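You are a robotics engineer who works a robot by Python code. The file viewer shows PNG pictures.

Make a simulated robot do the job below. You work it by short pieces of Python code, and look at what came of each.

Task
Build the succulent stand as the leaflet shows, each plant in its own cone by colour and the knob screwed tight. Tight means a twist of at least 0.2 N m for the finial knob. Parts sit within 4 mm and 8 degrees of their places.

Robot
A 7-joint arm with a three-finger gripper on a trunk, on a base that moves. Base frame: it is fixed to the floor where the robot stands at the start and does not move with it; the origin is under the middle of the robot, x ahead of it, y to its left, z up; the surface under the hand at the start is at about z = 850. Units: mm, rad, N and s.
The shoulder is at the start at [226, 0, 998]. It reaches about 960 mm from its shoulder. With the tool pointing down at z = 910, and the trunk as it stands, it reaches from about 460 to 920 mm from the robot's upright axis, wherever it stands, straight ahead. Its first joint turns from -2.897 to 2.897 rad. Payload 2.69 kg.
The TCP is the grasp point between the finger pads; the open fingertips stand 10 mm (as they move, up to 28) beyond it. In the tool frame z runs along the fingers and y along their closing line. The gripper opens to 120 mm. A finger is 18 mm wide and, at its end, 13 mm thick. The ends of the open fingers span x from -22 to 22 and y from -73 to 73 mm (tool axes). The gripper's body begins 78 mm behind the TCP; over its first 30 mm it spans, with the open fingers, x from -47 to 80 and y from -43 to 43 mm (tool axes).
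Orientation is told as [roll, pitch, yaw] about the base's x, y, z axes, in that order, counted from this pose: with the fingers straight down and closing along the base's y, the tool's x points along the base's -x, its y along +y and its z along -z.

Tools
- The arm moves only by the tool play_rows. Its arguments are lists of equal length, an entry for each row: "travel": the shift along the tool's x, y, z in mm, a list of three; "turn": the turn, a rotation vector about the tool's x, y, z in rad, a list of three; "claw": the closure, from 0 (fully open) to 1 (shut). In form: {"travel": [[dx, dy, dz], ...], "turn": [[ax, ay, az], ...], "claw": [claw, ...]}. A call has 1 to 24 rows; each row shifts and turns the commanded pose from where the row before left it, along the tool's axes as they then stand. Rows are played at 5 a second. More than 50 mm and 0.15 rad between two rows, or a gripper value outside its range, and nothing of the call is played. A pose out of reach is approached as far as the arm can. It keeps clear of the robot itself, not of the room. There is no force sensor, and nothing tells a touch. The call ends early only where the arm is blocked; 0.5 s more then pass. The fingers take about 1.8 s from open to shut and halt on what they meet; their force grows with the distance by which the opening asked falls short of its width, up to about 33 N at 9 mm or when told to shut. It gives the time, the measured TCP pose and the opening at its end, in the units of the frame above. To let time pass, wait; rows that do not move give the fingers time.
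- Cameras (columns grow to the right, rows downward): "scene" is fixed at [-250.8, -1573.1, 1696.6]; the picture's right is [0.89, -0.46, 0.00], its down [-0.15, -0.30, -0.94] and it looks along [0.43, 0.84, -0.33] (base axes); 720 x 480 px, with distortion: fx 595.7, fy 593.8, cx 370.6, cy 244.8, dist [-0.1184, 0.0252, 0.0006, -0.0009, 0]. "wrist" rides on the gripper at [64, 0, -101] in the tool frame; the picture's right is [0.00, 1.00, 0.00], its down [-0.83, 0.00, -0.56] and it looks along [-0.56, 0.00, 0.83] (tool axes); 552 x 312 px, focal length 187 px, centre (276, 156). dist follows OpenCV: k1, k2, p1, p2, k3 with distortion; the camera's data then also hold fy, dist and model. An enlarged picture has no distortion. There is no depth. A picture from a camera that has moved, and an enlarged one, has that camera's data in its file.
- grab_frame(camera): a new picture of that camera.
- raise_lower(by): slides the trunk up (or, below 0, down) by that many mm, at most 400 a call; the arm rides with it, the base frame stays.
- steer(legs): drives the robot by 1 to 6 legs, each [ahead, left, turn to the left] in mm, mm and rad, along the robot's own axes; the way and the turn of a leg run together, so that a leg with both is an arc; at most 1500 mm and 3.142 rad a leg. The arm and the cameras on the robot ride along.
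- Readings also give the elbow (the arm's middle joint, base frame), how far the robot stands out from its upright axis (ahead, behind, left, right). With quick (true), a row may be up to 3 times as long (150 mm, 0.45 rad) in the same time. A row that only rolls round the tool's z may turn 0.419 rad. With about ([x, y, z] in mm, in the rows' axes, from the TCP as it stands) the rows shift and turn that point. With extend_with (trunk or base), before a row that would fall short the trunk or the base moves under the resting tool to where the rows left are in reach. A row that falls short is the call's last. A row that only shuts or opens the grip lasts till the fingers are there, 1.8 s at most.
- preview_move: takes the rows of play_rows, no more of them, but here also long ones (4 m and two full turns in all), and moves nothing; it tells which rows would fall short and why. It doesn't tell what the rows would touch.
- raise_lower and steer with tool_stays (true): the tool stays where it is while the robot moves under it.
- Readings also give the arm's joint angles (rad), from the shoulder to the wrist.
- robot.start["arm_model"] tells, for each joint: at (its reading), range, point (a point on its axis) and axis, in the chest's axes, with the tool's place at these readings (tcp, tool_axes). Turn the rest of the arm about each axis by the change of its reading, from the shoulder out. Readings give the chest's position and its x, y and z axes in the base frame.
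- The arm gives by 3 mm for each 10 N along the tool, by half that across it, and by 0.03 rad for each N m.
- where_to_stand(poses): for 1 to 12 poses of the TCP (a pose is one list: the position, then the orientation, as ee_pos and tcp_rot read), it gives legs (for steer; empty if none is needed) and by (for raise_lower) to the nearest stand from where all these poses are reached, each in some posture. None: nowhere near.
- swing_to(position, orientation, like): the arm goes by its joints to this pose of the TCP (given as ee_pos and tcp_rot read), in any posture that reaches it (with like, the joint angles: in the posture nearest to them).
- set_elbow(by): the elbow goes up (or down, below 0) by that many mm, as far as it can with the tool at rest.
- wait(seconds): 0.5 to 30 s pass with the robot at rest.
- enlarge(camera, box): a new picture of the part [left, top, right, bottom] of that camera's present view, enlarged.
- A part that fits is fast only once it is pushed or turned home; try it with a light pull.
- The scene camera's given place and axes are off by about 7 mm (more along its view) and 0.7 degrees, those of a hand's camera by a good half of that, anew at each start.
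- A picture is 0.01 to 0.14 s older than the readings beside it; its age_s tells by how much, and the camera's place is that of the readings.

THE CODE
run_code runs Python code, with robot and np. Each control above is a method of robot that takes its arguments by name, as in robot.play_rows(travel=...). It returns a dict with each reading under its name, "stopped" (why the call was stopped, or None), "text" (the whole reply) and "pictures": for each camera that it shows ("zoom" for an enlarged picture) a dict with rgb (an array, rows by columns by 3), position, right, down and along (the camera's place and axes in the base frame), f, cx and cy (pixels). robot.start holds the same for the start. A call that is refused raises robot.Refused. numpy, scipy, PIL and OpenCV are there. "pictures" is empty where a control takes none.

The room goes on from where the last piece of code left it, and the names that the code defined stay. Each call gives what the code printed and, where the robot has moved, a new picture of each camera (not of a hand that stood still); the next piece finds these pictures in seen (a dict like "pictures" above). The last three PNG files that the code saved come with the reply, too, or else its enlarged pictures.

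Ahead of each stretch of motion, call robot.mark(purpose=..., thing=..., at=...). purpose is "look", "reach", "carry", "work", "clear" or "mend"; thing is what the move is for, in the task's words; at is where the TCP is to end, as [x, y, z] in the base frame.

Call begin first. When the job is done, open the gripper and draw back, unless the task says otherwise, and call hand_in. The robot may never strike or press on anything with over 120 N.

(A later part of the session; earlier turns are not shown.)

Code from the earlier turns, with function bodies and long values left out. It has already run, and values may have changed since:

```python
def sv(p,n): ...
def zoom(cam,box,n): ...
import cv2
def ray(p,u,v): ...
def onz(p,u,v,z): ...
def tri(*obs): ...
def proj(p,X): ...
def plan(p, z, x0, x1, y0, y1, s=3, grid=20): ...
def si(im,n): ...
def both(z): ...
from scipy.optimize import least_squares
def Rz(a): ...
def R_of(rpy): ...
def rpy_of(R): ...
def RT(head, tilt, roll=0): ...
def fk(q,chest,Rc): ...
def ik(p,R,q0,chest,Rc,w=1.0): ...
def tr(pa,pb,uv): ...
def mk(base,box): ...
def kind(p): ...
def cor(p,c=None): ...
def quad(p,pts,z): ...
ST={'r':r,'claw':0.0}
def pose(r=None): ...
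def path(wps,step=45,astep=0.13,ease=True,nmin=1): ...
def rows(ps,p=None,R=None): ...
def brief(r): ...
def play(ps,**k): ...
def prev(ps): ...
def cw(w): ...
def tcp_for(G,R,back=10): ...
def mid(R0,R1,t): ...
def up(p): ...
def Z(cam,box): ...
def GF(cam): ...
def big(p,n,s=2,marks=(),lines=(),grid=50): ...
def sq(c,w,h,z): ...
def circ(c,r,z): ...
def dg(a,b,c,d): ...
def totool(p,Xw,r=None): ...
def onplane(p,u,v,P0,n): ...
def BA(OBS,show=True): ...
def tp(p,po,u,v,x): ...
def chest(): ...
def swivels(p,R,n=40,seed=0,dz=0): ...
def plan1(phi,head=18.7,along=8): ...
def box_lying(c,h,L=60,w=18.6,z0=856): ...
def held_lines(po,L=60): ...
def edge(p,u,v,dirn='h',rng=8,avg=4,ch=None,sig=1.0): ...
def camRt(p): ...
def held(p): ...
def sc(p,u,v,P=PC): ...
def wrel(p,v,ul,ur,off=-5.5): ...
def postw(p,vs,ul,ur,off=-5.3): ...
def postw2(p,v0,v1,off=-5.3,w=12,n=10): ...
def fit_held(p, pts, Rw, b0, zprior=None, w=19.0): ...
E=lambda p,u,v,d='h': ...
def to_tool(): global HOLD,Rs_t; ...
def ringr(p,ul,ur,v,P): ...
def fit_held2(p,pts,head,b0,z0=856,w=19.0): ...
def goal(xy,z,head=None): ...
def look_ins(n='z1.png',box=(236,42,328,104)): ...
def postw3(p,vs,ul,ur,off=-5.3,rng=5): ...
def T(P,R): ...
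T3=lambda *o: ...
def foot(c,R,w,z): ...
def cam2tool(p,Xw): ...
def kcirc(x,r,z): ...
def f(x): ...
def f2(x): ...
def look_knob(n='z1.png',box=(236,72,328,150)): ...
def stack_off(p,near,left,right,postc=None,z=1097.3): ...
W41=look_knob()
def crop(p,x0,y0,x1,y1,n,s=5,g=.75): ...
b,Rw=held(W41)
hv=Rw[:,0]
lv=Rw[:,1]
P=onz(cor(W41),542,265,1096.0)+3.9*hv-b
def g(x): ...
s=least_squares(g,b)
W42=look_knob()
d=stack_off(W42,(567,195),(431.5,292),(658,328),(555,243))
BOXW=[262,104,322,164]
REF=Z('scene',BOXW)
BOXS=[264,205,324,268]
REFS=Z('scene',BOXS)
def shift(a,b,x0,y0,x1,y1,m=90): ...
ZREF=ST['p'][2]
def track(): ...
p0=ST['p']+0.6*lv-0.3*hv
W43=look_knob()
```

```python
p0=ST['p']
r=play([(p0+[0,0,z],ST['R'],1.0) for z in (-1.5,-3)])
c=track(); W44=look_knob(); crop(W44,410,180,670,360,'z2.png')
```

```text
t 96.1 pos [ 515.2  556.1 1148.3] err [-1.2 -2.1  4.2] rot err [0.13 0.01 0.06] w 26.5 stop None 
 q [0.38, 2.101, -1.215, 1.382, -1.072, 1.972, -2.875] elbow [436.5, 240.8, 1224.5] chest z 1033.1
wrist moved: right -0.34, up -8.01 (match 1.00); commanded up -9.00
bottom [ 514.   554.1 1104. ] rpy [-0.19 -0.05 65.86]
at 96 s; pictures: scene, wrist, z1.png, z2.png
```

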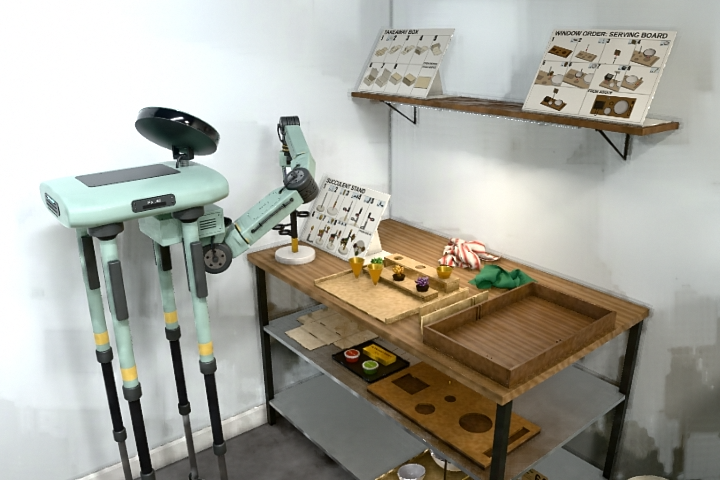

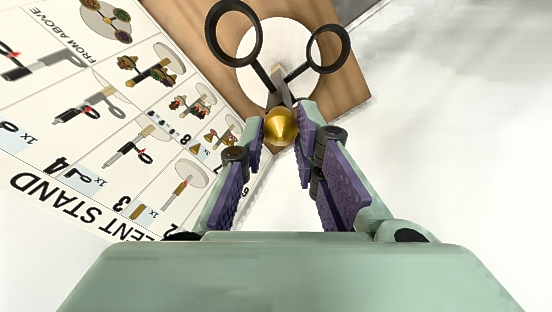

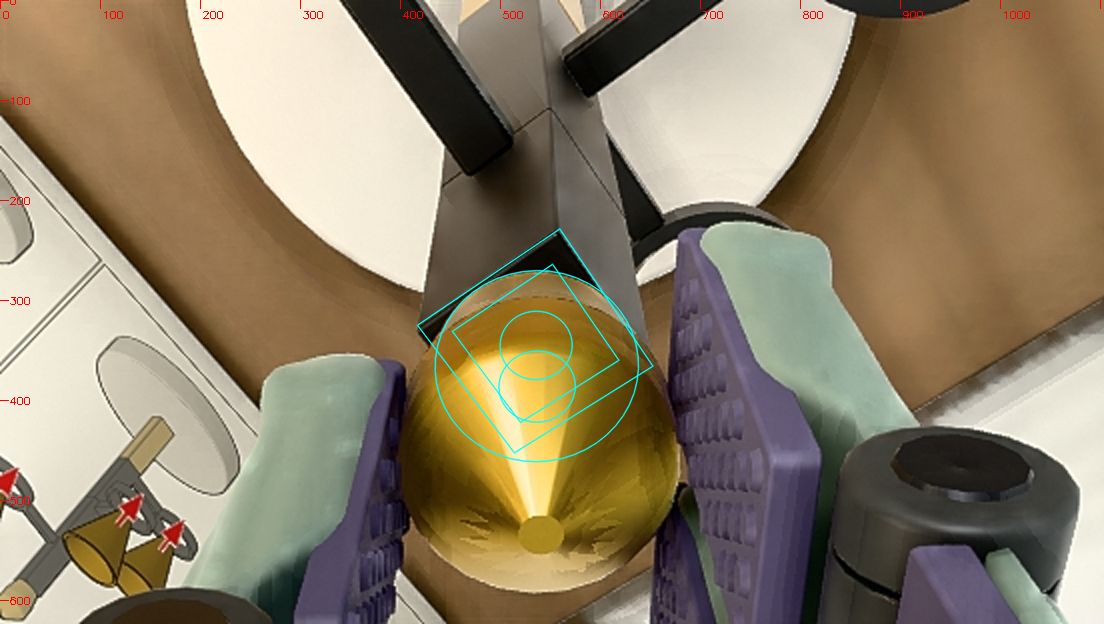

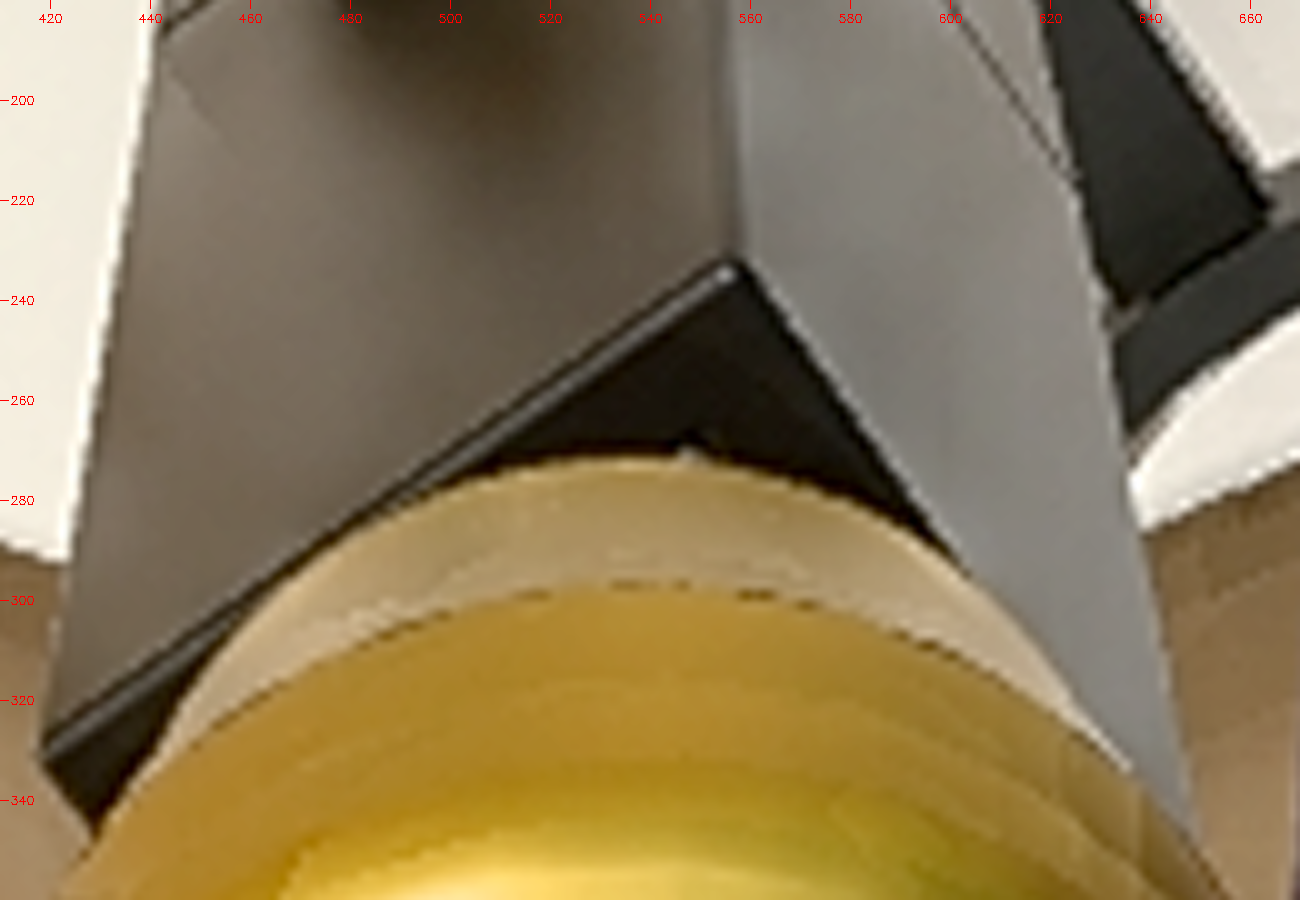

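```python
p0=ST['p']
r=play([(p0+[0,0,-2],ST['R'],1.0)])
c=track(); W45=look_knob(); crop(W45,410,180,670,360,'z2.png'); print(r.get("joints allow a turn about the tool's z of"))
```

```text
t 96.5 pos [ 515.1  556.  1148.3] err [-1.3 -2.2  6.2] rot err [ 0.18 -0.02 -0.05] w 26.5 stop None 
 q [0.382, 2.1, -1.213, 1.384, -1.072, 1.972, -2.873] elbow [436.5, 240.8, 1224.5] chest z 1033.2
wrist moved: right -0.59, up -8.14 (match 1.00); commanded up -11.00
bottom [ 514.   554.  1103.9] rpy [-0.21 -0.13 65.83]
[5.76, 0.0]
at 97 s; pictures: scene, wrist, z1.png, z2.png
```

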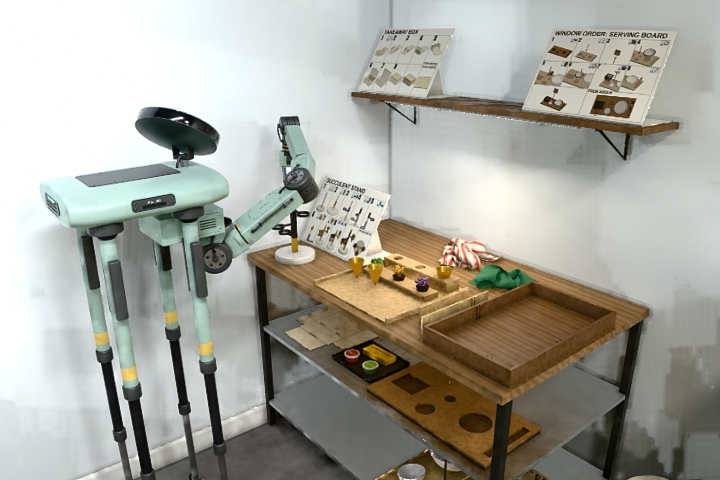

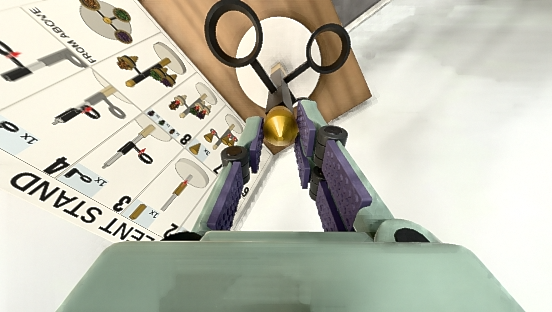

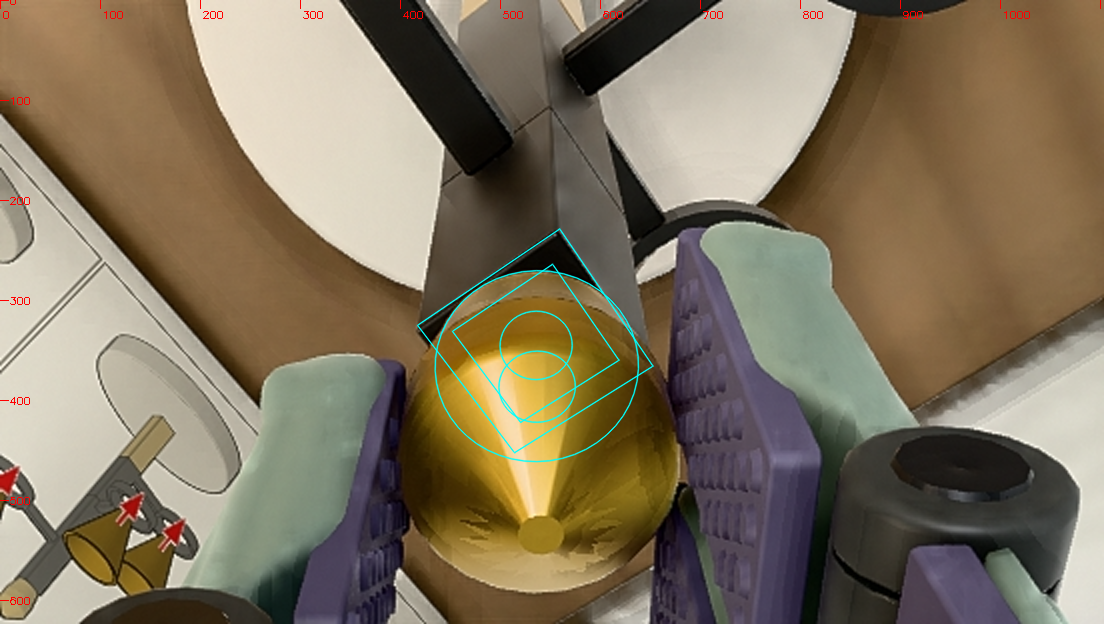

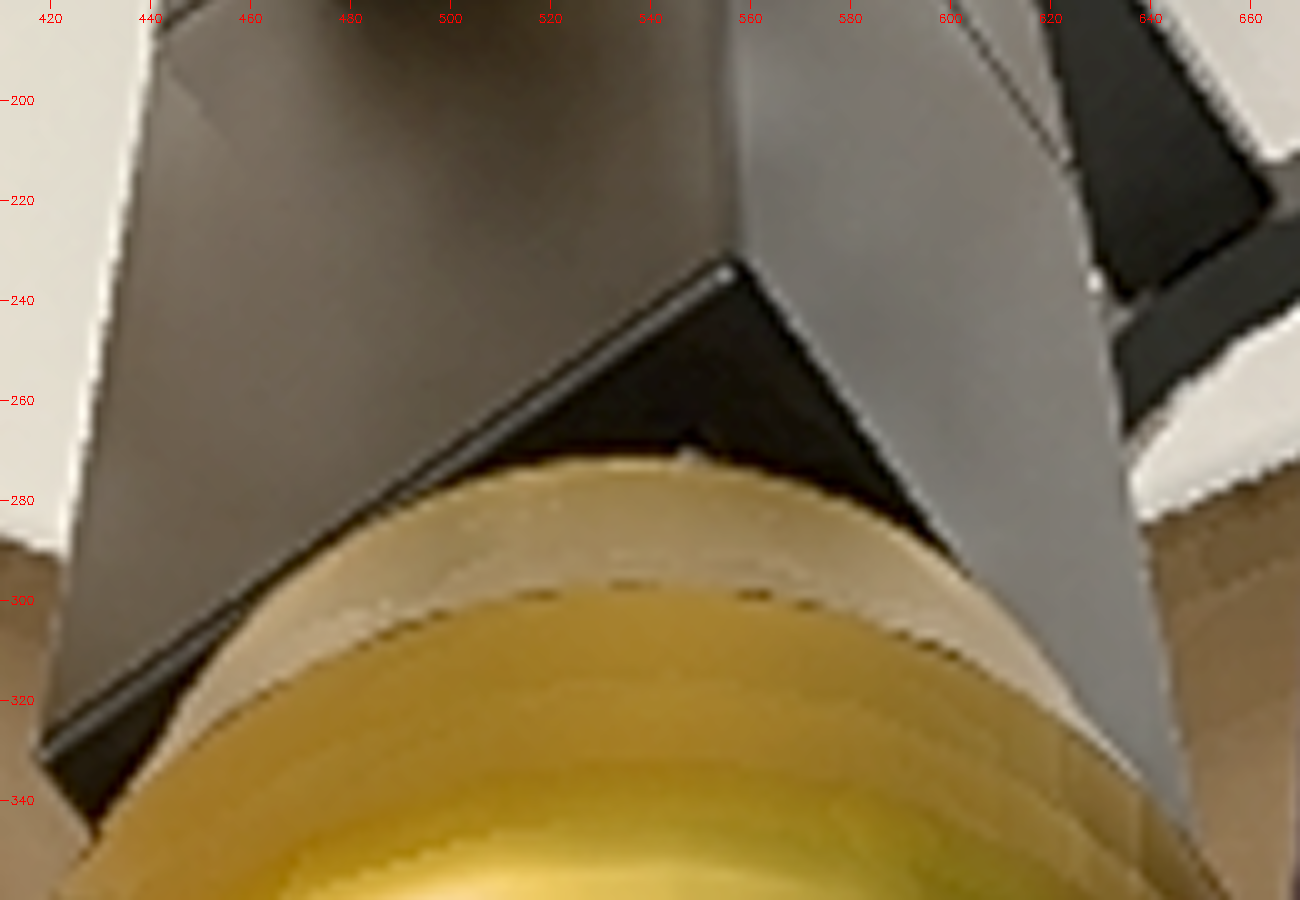

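```python
KA=np.array([1.1,0.6,44.0]); TURNED=0
def roll(angs,claw,about=None,pre=(),post=()):
    """pure rolls about the knob's axis; pre/post: extra rows (dz along tool, claw)"""
    about=KA if about is None else about
    tr=[[0,0,float(d)] for d,c in pre]+[[0,0,0]]*len(angs)+[[0,0,float(d)] for d,c in post]
    tu=[[0,0,0]]*len(pre)+[[0,0,float(a)] for a in angs]+[[0,0,0]]*len(post)
    cl=[float(c) for d,c in pre]+[float(claw)]*len(angs)+[float(c) for d,c in post]
    r=robot.play_rows(travel=tr,turn=tu,claw=cl,about=[float(x) for x in about])
    c=ST['p']+ST['R']@about+ST['R'][:,2]*sum(t[2] for t in tr); ST['R']=ST['R']@Rz(sum(angs)); ST['p']=c-ST['R']@about; ST['claw']=cl[-1]; ST['r']=r
    if r['stopped']: print(r['text'])
    brief(r); print('allow',r.get("joints allow a turn about the tool's z of")); return r
def stand_check():
    c=Z('scene',BOXS); k=2400/REFS['f']
    for nm,bx in STB.items():
        d,q=shift(REFS,c,*bx,m=40); print('  ',nm,(d*k).round(2),round(q,2),end='')
    print(); return c
big(REFS,'z3.png',s=1)
robot.mark(purpose='work',thing='finial knob (screw tight)',at=list(map(float,ST['p']+[0,0,-5])))
r=roll([.25]+[.4]*6+[.25],1.0); TURNED+=2.9
c=track(); W46=look_knob(); S46=Z('scene',BOXS); big(S46,'z2.png',s=1)
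```

```text
t 98.7 pos [ 514.6  553.7 1146.7] err [-0.  -2.8  4.6] rot err [-0.3  -0.06 -0.17] w 26.5 stop None 
 q [0.412, 2.166, -1.279, 1.391, -1.002, 1.916, -0.007] elbow [427.9, 233.6, 1240.5] chest z 1032.8
allow [2.967, -2.967]
wrist moved: right -2.22, up -8.49 (match 0.97); commanded up -11.00
bottom [ 517.   553.9 1102.9] rpy [   0.06   -0.25 -100.36]
at 99 s; pictures: scene, wrist, z3.png, z1.png, z2.png
```

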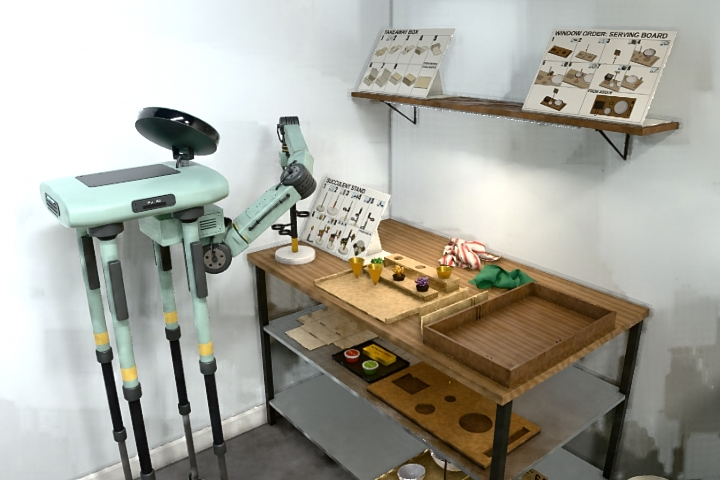

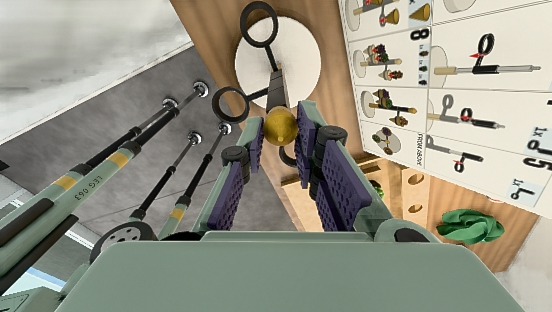

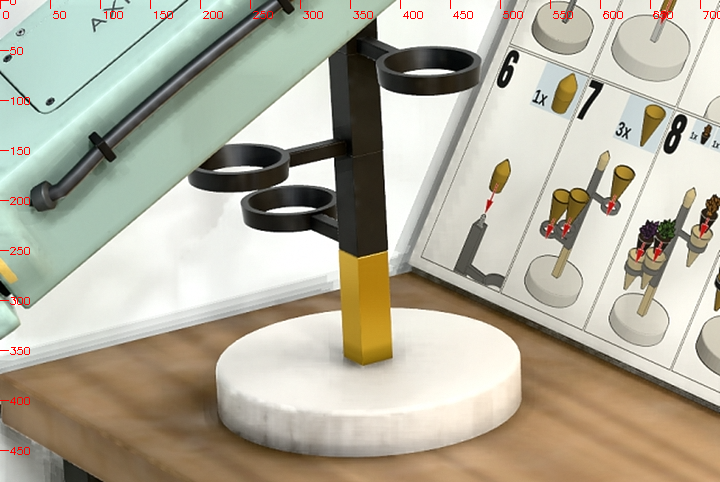

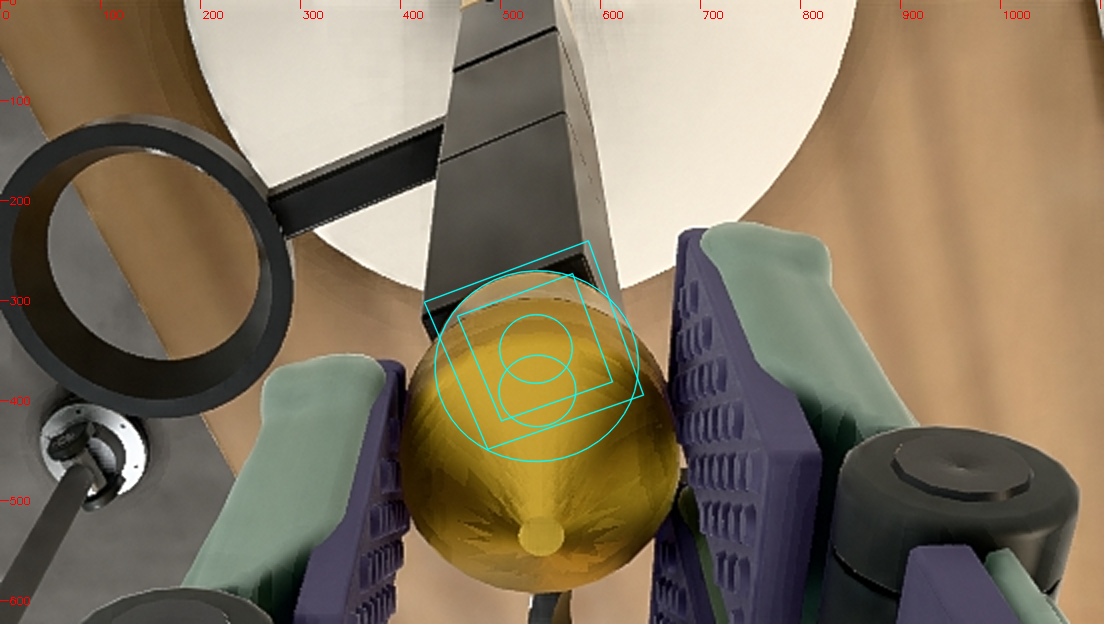

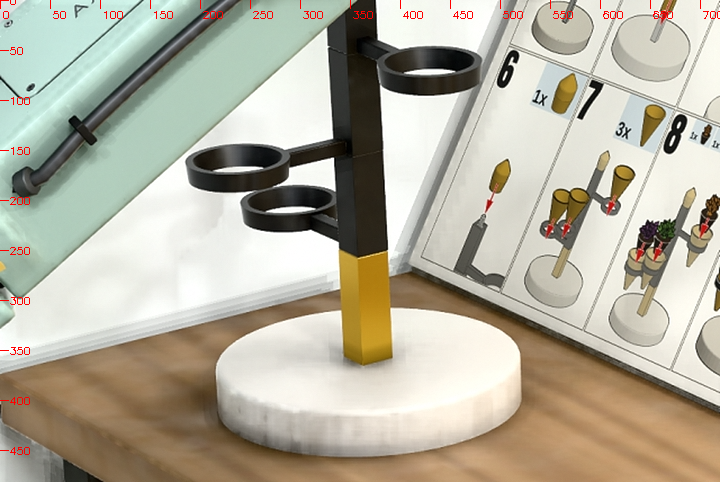

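```python
STB={'ring3':(385,42,485,98),'ring1':(240,188,330,234),'baseL':(208,345,260,440),'baseR':(480,335,530,425),'spacer':(332,245,400,368)}
stand_check()
r=roll([.25]+[.4]*6+[.2],1.0,pre=[(0.7,1.0)]); TURNED+=2.85
c=track(); W47=look_knob(); S47=stand_check(); big(S47,'z2.png',s=1); sv(c,'z3.png')
```

```text
ring3 [ 0.31 -0.05] 1.0   ring1 [-0.13  0.01] 1.0   baseL [0.   0.03] 1.0   baseR [-0.01 -0.03] 1.0   spacer [-0.02 -0.02] 1.0
t 100.8 pos [ 515.5  556.8 1145.4] err [-0.4 -1.8  4. ] rot err [-0.16 -0.08  0.11] w 26.5 stop None 
 q [0.405, 2.162, -1.278, 1.384, -1.005, 1.918, 2.84] elbow [422.2, 234.4, 1242.9] chest z 1033.1
allow [0.175, -5.76]
wrist moved: right -1.94, up -8.90 (match 0.97); commanded up -11.70
bottom [ 515.   552.9 1102.1] rpy [-0.06  0.07 96.41]
   ring3 [ 0.3  -0.03] 1.0   ring1 [-0.16  0.  ] 1.0   baseL [-0.01  0.02] 1.0   baseR [-0.04 -0.02] 1.0   spacer [-0.03 -0.01] 1.0
at 101 s; pictures: scene, wrist, z1.png, z2.png, z3.png
```

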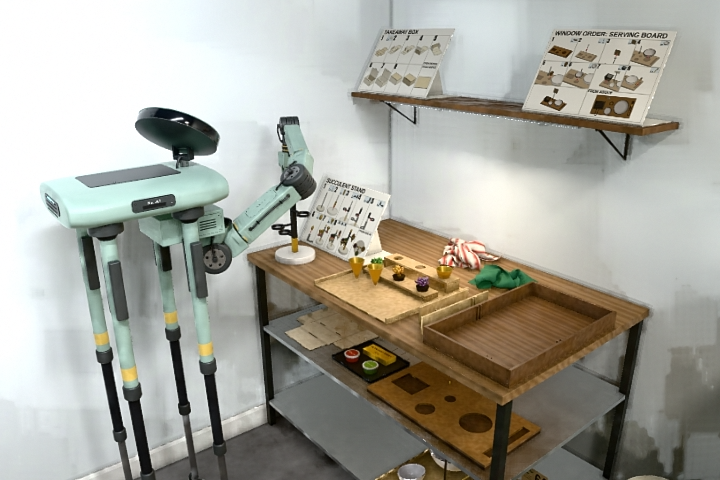

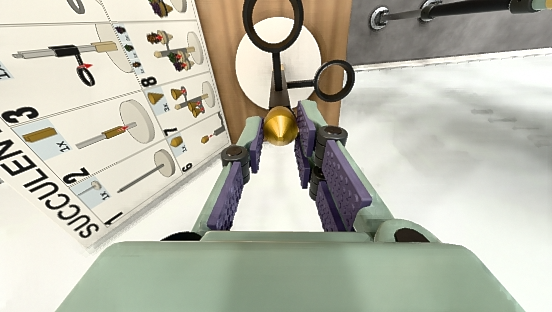

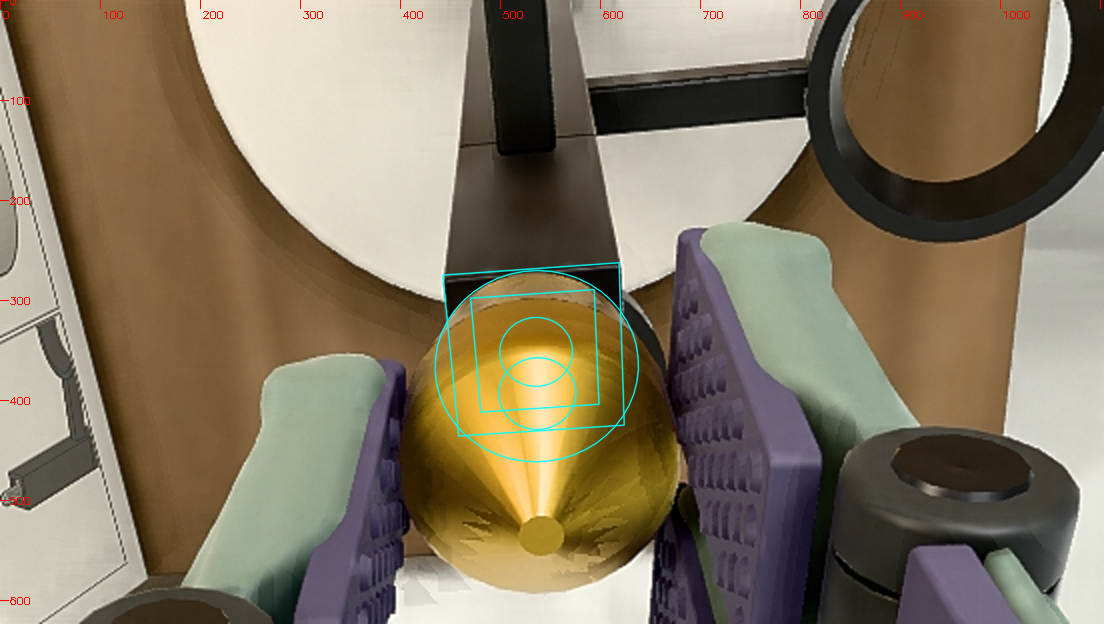

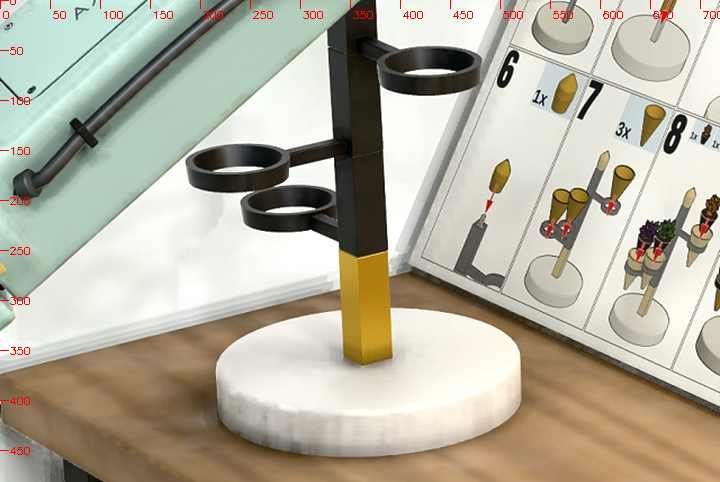

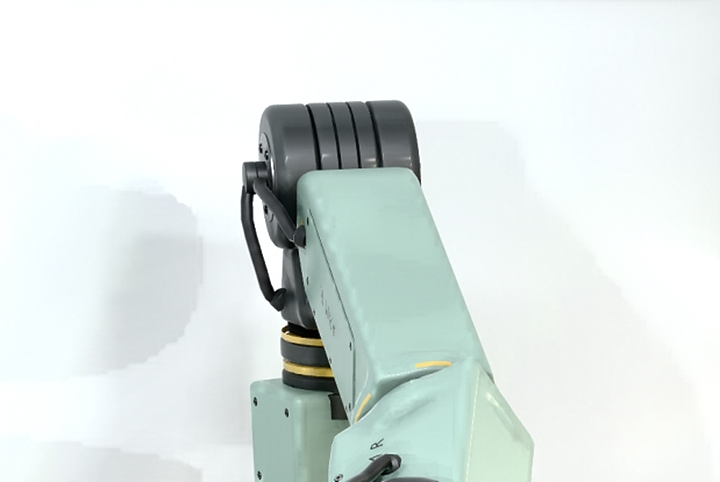

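```python
REF2=c; ZREF=ST['p'][2]
def track2():
    c=Z('scene',BOXW); d,q=shift(REF2,c,268,85,430,165); k=2235/REF['f']
    print('wrist moved: right %.2f, up %.2f (match %.2f); commanded up %.2f'%(d[0]*k,-d[1]*k/0.99,q,ST['p'][2]-ZREF)); return c
back=[-.28]+[-.4]*13+[-.27]
r=roll(back,cw(36),pre=[(0,cw(36))])
track2(); W48=look_knob('z1.png')
def screw(angs,claw,feed,pre=()):
    tr=[[0,0,0]]*len(pre)+[[0,0,float(feed*a/sum(angs))] for a in angs]; tu=[[0,0,0]]*len(pre)+[[0,0,float(a)] for a in angs]; cl=[float(c) for c in pre]+[float(claw)]*len(angs)
    try: r=robot.play_rows(travel=tr,turn=tu,claw=cl,about=[float(x) for x in KA])
    except robot.Refused as e:
        print('refused',e); return None
    c=ST['p']+ST['R']@KA+ST['R'][:,2]*feed; ST['R']=ST['R']@Rz(sum(angs)); ST['p']=c-ST['R']@KA; ST['claw']=cl[-1]; ST['r']=r
    if r['stopped']: print(r['text'])
    brief(r); print('allow',r.get("joints allow a turn about the tool's z of")); return r
crop(W48,400,180,690,400,'z2.png',s=4)
```

```text
t 105.1 pos [ 515.3  556.4 1143.9] err [-1.1 -1.8  2.5] rot err [-0.01  0.13  0.  ] w 36.0 stop None 
 q [0.356, 2.042, -1.157, 1.388, -1.131, 2.021, -2.847] elbow [443.4, 245.5, 1211.0] chest z 1033.3
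allow [5.76, 0.0]
wrist moved: right 2.62, up -2.42 (match 0.98); commanded up 0.00
bottom [ 514.5  554.1 1100.5] rpy [ 0.05 -0.01 65.96]
at 105 s; pictures: scene, wrist, z1.png, z2.png
```

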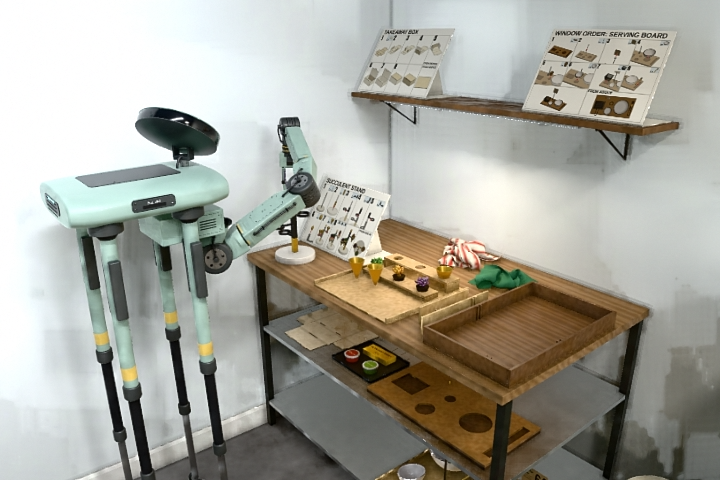

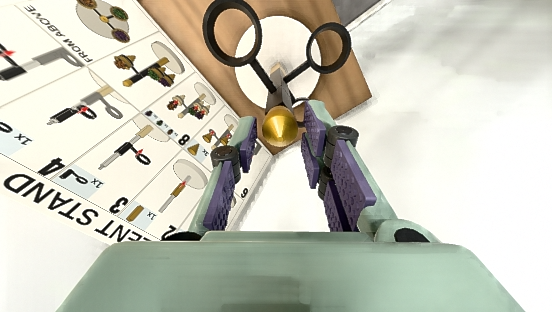

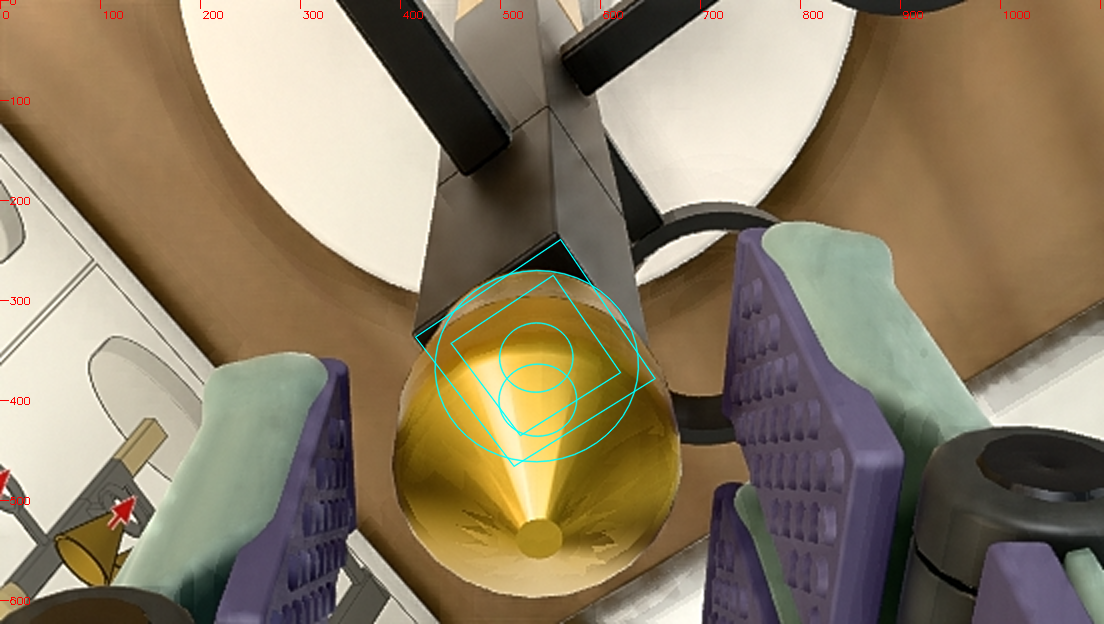

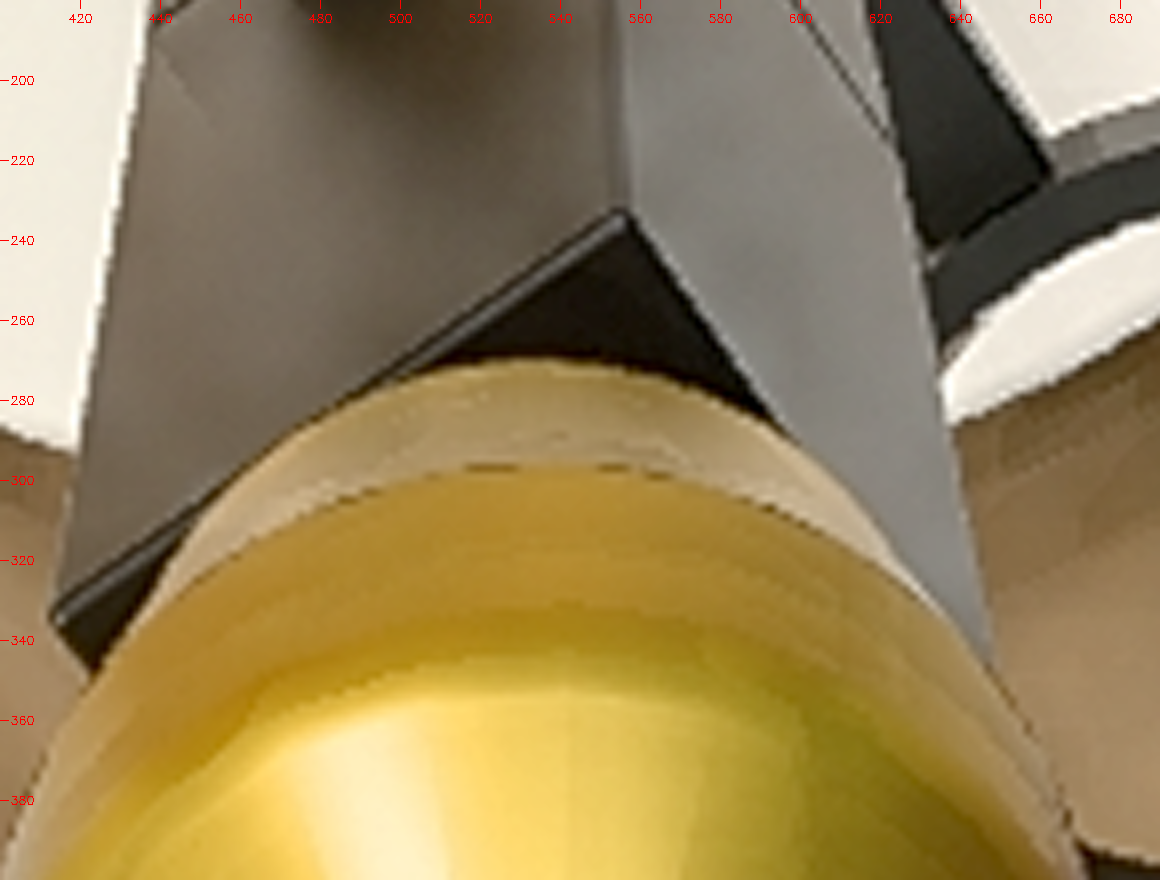

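```python
GM=cw(22.5); fwd=[.28]+[.4]*13+[.27]
r=screw(fwd,GM,1.5,pre=[GM,GM])
if r is None:
    r=roll(fwd,GM,pre=[(0,GM),(1.0,GM)])
TURNED+=5.75
track2(); W49=look_knob('z1.png'); S49=stand_check(); 
a=W47['rgb'][200:420,380:700]; b_=W49['rgb'][200:420,380:700]; si(cv2.resize(np.hstack([a,b_]),None,fx=2.2,fy=2.2,interpolation=cv2.INTER_CUBIC),'z2.png')
```

```text
t 109.4 pos [ 515.7  554.7 1142.2] err [-0.2 -3.9  2.3] rot err [-0.14 -0.3  -0.29] w 26.2 stop None 
 q [0.417, 2.175, -1.293, 1.401, -0.995, 1.897, 2.841] elbow [422.4, 235.4, 1242.8] chest z 1032.9
allow [0.175, -5.76]
wrist moved: right -0.76, up -4.68 (match 1.00); commanded up -1.50
bottom [ 513.4  552.7 1097.4] rpy [-0.44  0.28 96.16]
   ring3 [ 0.26 -0.05] 1.0   ring1 [-0.23 -0.02] 1.0   baseL [-0.08  0.  ] 1.0   baseR [-0.08 -0.02] 1.0   spacer [-0.06 -0.02] 1.0
at 109 s; pictures: scene, wrist, z1.png, z2.png
```

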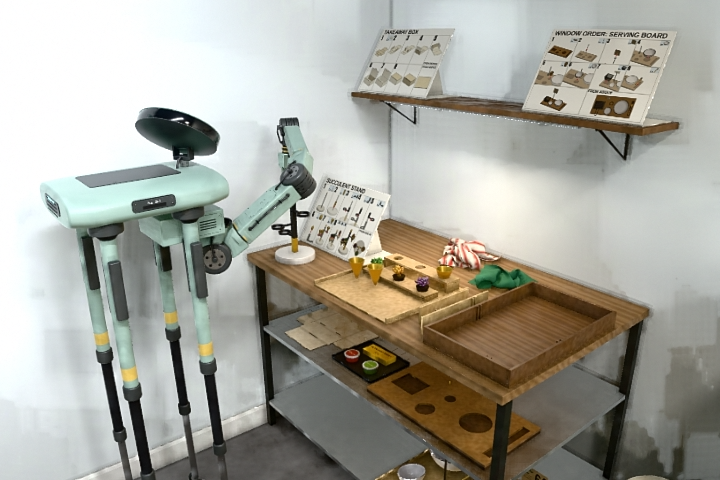

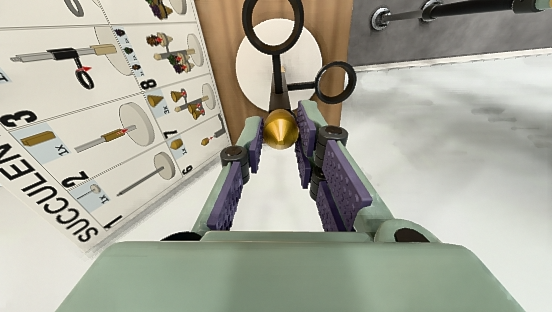

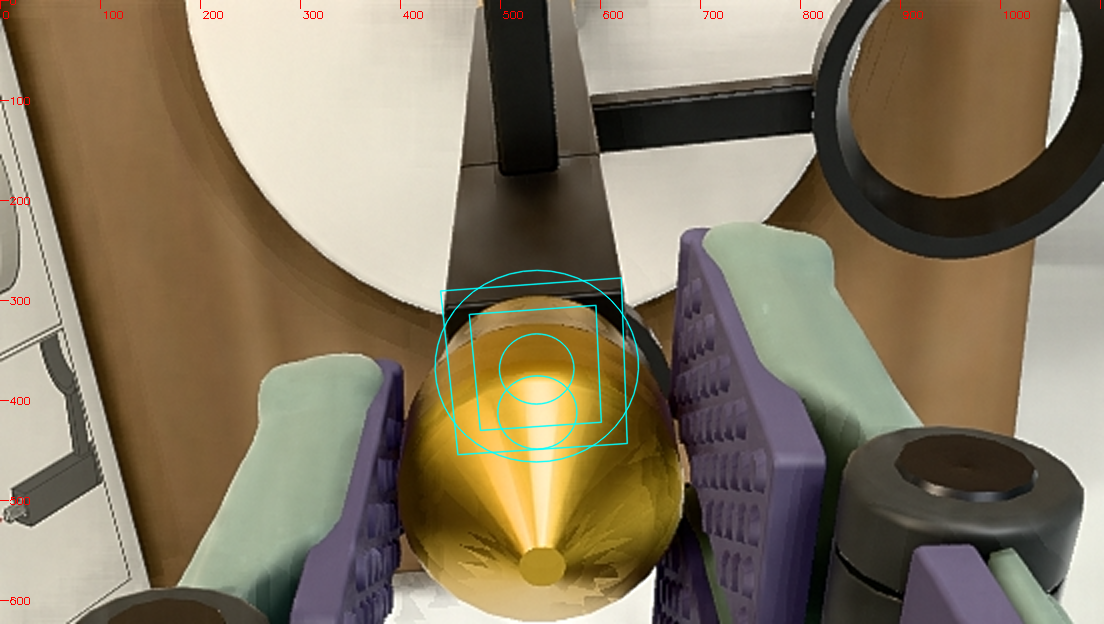

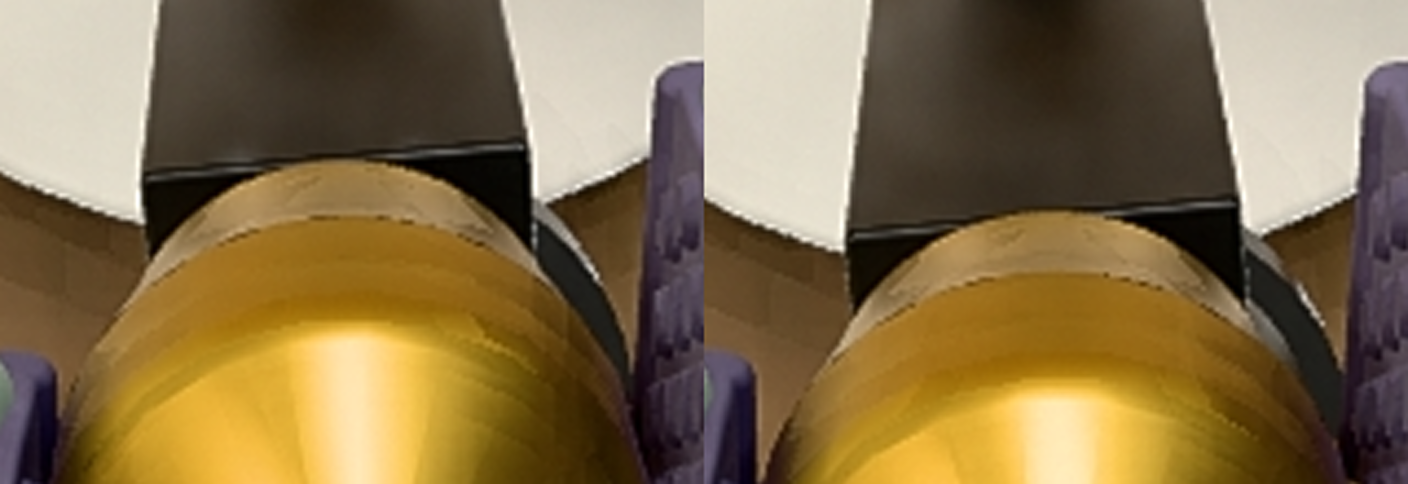

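```python
Wa_=GF('wrist'); Wa_z=Z('wrist',[0,0,240,200])
r=roll([],cw(36),pre=[(0,cw(36))])
Wb_z=Z('wrist',[0,0,240,200]); W50=look_knob('z1.png')
print('background shift on release',shift(Wa_z,Wb_z,120,60,400,250,m=20))
track2()
r=roll(back,cw(36))
track2(); W51=look_knob('z3.png')
si(cv2.resize(np.hstack([W45['rgb'][200:420,400:680],W48['rgb'][200:420,400:680],W51['rgb'][200:420,400:680]]),None,fx=1.8,fy=1.8,interpolation=cv2.INTER_CUBIC),'z2.png')
```

```text
t 110.0 pos [ 515.4  558.2 1142.9] err [-0.5 -0.4  3. ] rot err [0.03 0.23 0.17] w 35.6 stop None 
 q [0.41, 2.171, -1.295, 1.388, -0.991, 1.901, 2.833] elbow [421.9, 236.3, 1243.7] chest z 1032.9
allow [0.175, -5.76]
bottom [ 514.9  553.3 1100.1] rpy [ 0.12 -0.1  96.46]
background shift on release (array([-1.922, -4.195]), np.float32(0.95813096))
wrist moved: right 1.21, up -3.28 (match 1.00); commanded up -1.50
t 113.5 pos [ 518.4  555.8 1141.9] err [ 2.  -2.4  2. ] rot err [0.02 0.18 0.41] w 35.6 stop None 
 q [0.36, 2.044, -1.162, 1.389, -1.127, 2.016, -2.852] elbow [447.4, 246.7, 1213.3] chest z 1033.2
allow [5.76, 0.0]
wrist moved: right 3.90, up -3.62 (match 0.98); commanded up -1.50
bottom [ 515.2  554.7 1098.8] rpy [ 0.16  0.19 66.07]
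at 113 s; pictures: scene, wrist, z1.png, z3.png, z2.png
```

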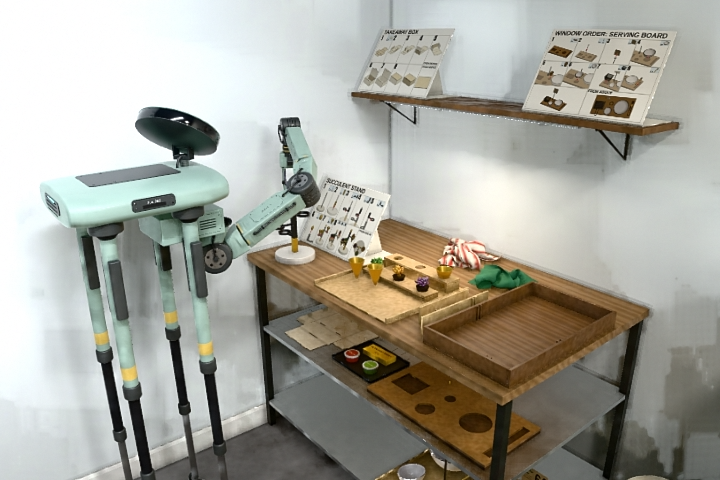

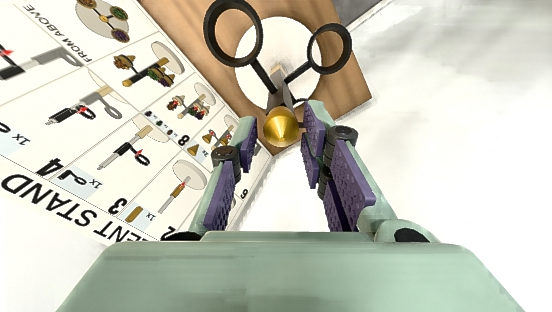

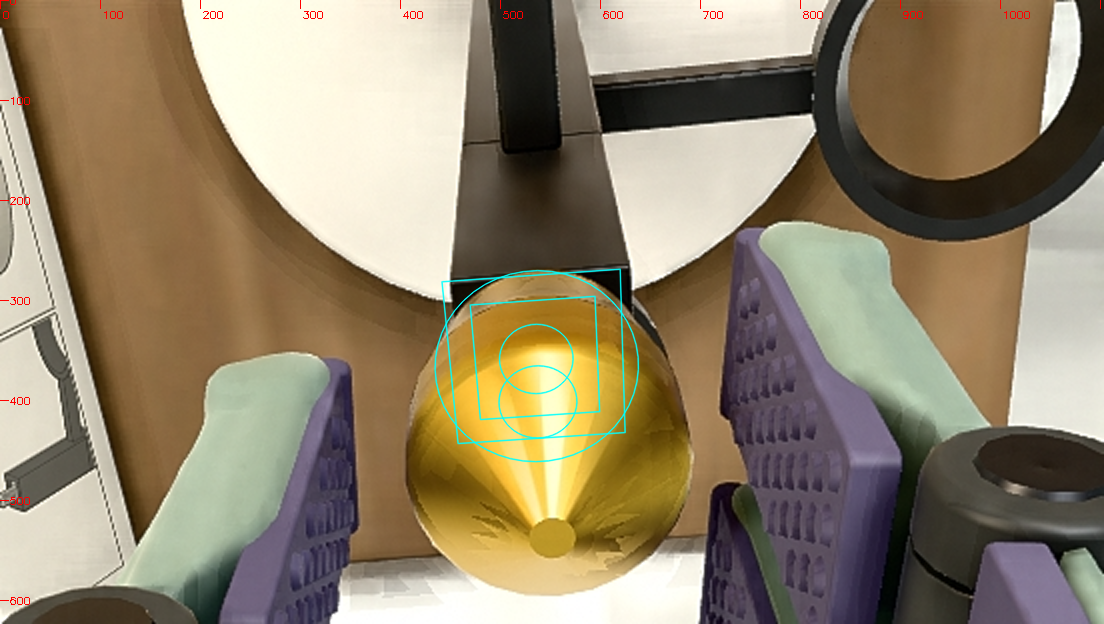

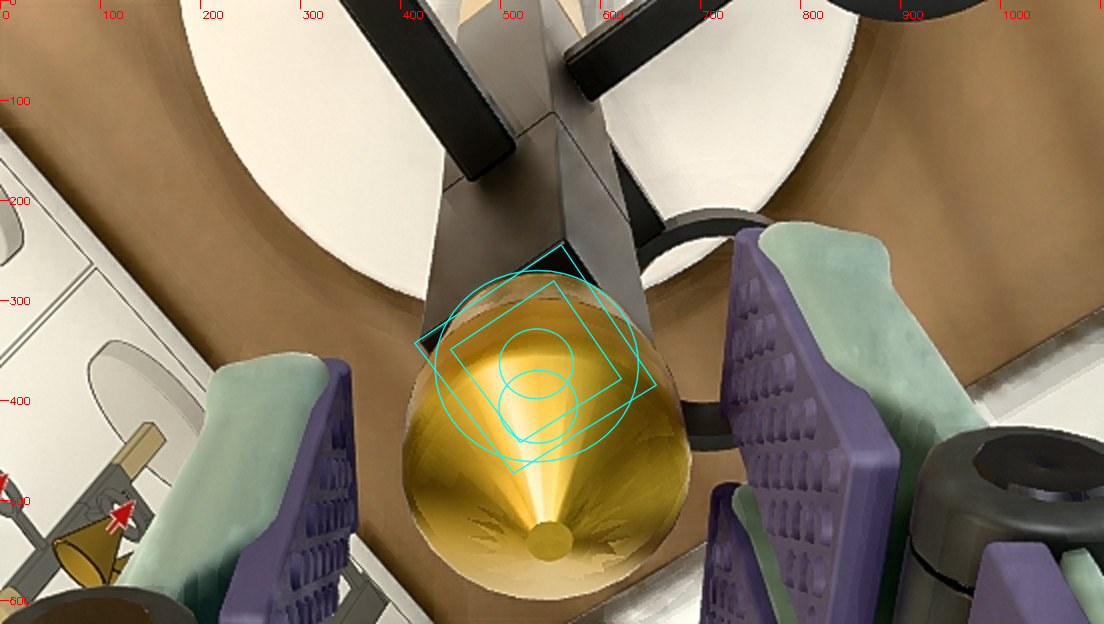

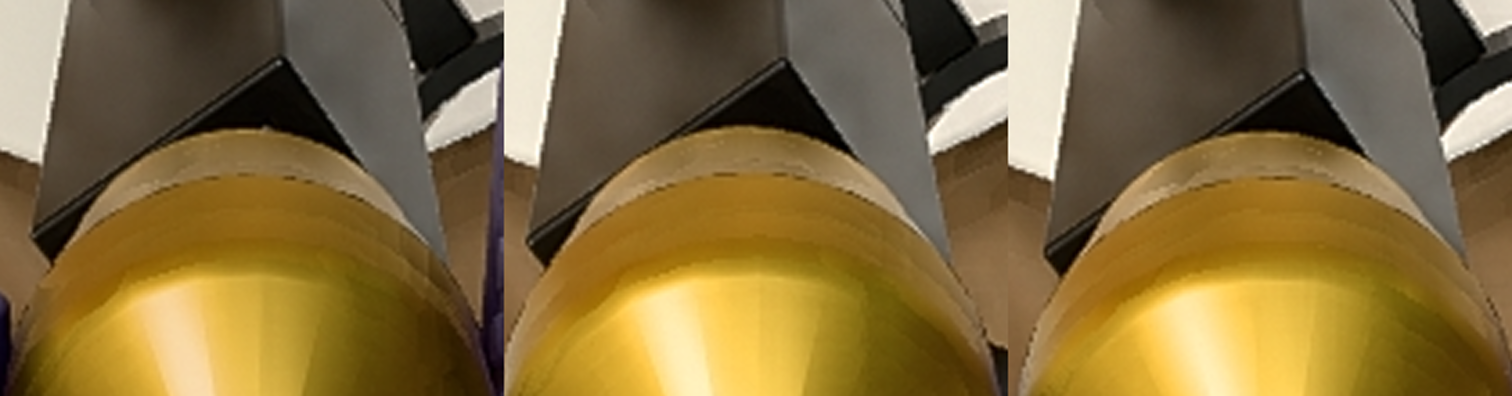

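```python
KA=np.array([1.5,0.6,42.0]); GM=cw(21)
def screw2(angs,claw,feed,shift_=(0,0,0),npre=2):
    tr=[[float(x) for x in shift_]]+[[0,0,0]]*(npre-1)+[[0,0,float(feed*a/sum(angs))] for a in angs]; tu=[[0,0,0]]*npre+[[0,0,float(a)] for a in angs]; cl=[float(claw)]*(npre+len(angs))
    r=robot.play_rows(travel=tr,turn=tu,claw=cl,about=[float(x) for x in KA])
    c=ST['p']+ST['R']@(KA+np.array(shift_))+ST['R'][:,2]*feed; ST['R']=ST['R']@Rz(sum(angs)); ST['p']=c-ST['R']@KA; ST['claw']=cl[-1]; ST['r']=r
    if r['stopped']: print(r['text'])
    brief(r); print('allow',r.get("joints allow a turn about the tool's z of")); return r
r=screw2(fwd,GM,1.35,shift_=(0,0.8,0),npre=3); TURNED+=5.75
track2(); W52=look_knob('z1.png'); S52=stand_check(); F52=GF('wrist'); L52=Z('wrist',[0,0,240,250])
si(cv2.resize(np.hstack([W47['rgb'][200:420,400:680],W50['rgb'][200:420,400:680],W52['rgb'][200:420,400:680]]),None,fx=1.8,fy=1.8,interpolation=cv2.INTER_CUBIC),'z2.png')
```

```text
t 117.9 pos [ 515.8  555.6 1141. ] err [ 0.9 -3.4  2.4] rot err [-0.4  -0.04 -0.24] w 26.3 stop None 
 q [0.41, 2.166, -1.295, 1.4, -1.0, 1.902, 2.845] elbow [423.2, 235.4, 1244.7] chest z 1033.2
allow [0.175, -5.76]
wrist moved: right -0.70, up -5.47 (match 1.00); commanded up -2.85
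bottom [ 513.7  552.9 1096.7] rpy [-0.15  0.51 96.2 ]
   ring3 [-0.03 -0.44] 1.0   ring1 [-0.45 -0.11] 0.99   baseL [-0.19 -0.09] 1.0   baseR [-0.19 -0.23] 1.0   spacer [-0.21 -0.17] 1.0
at 118 s; pictures: scene, wrist, z1.png, z2.png
```

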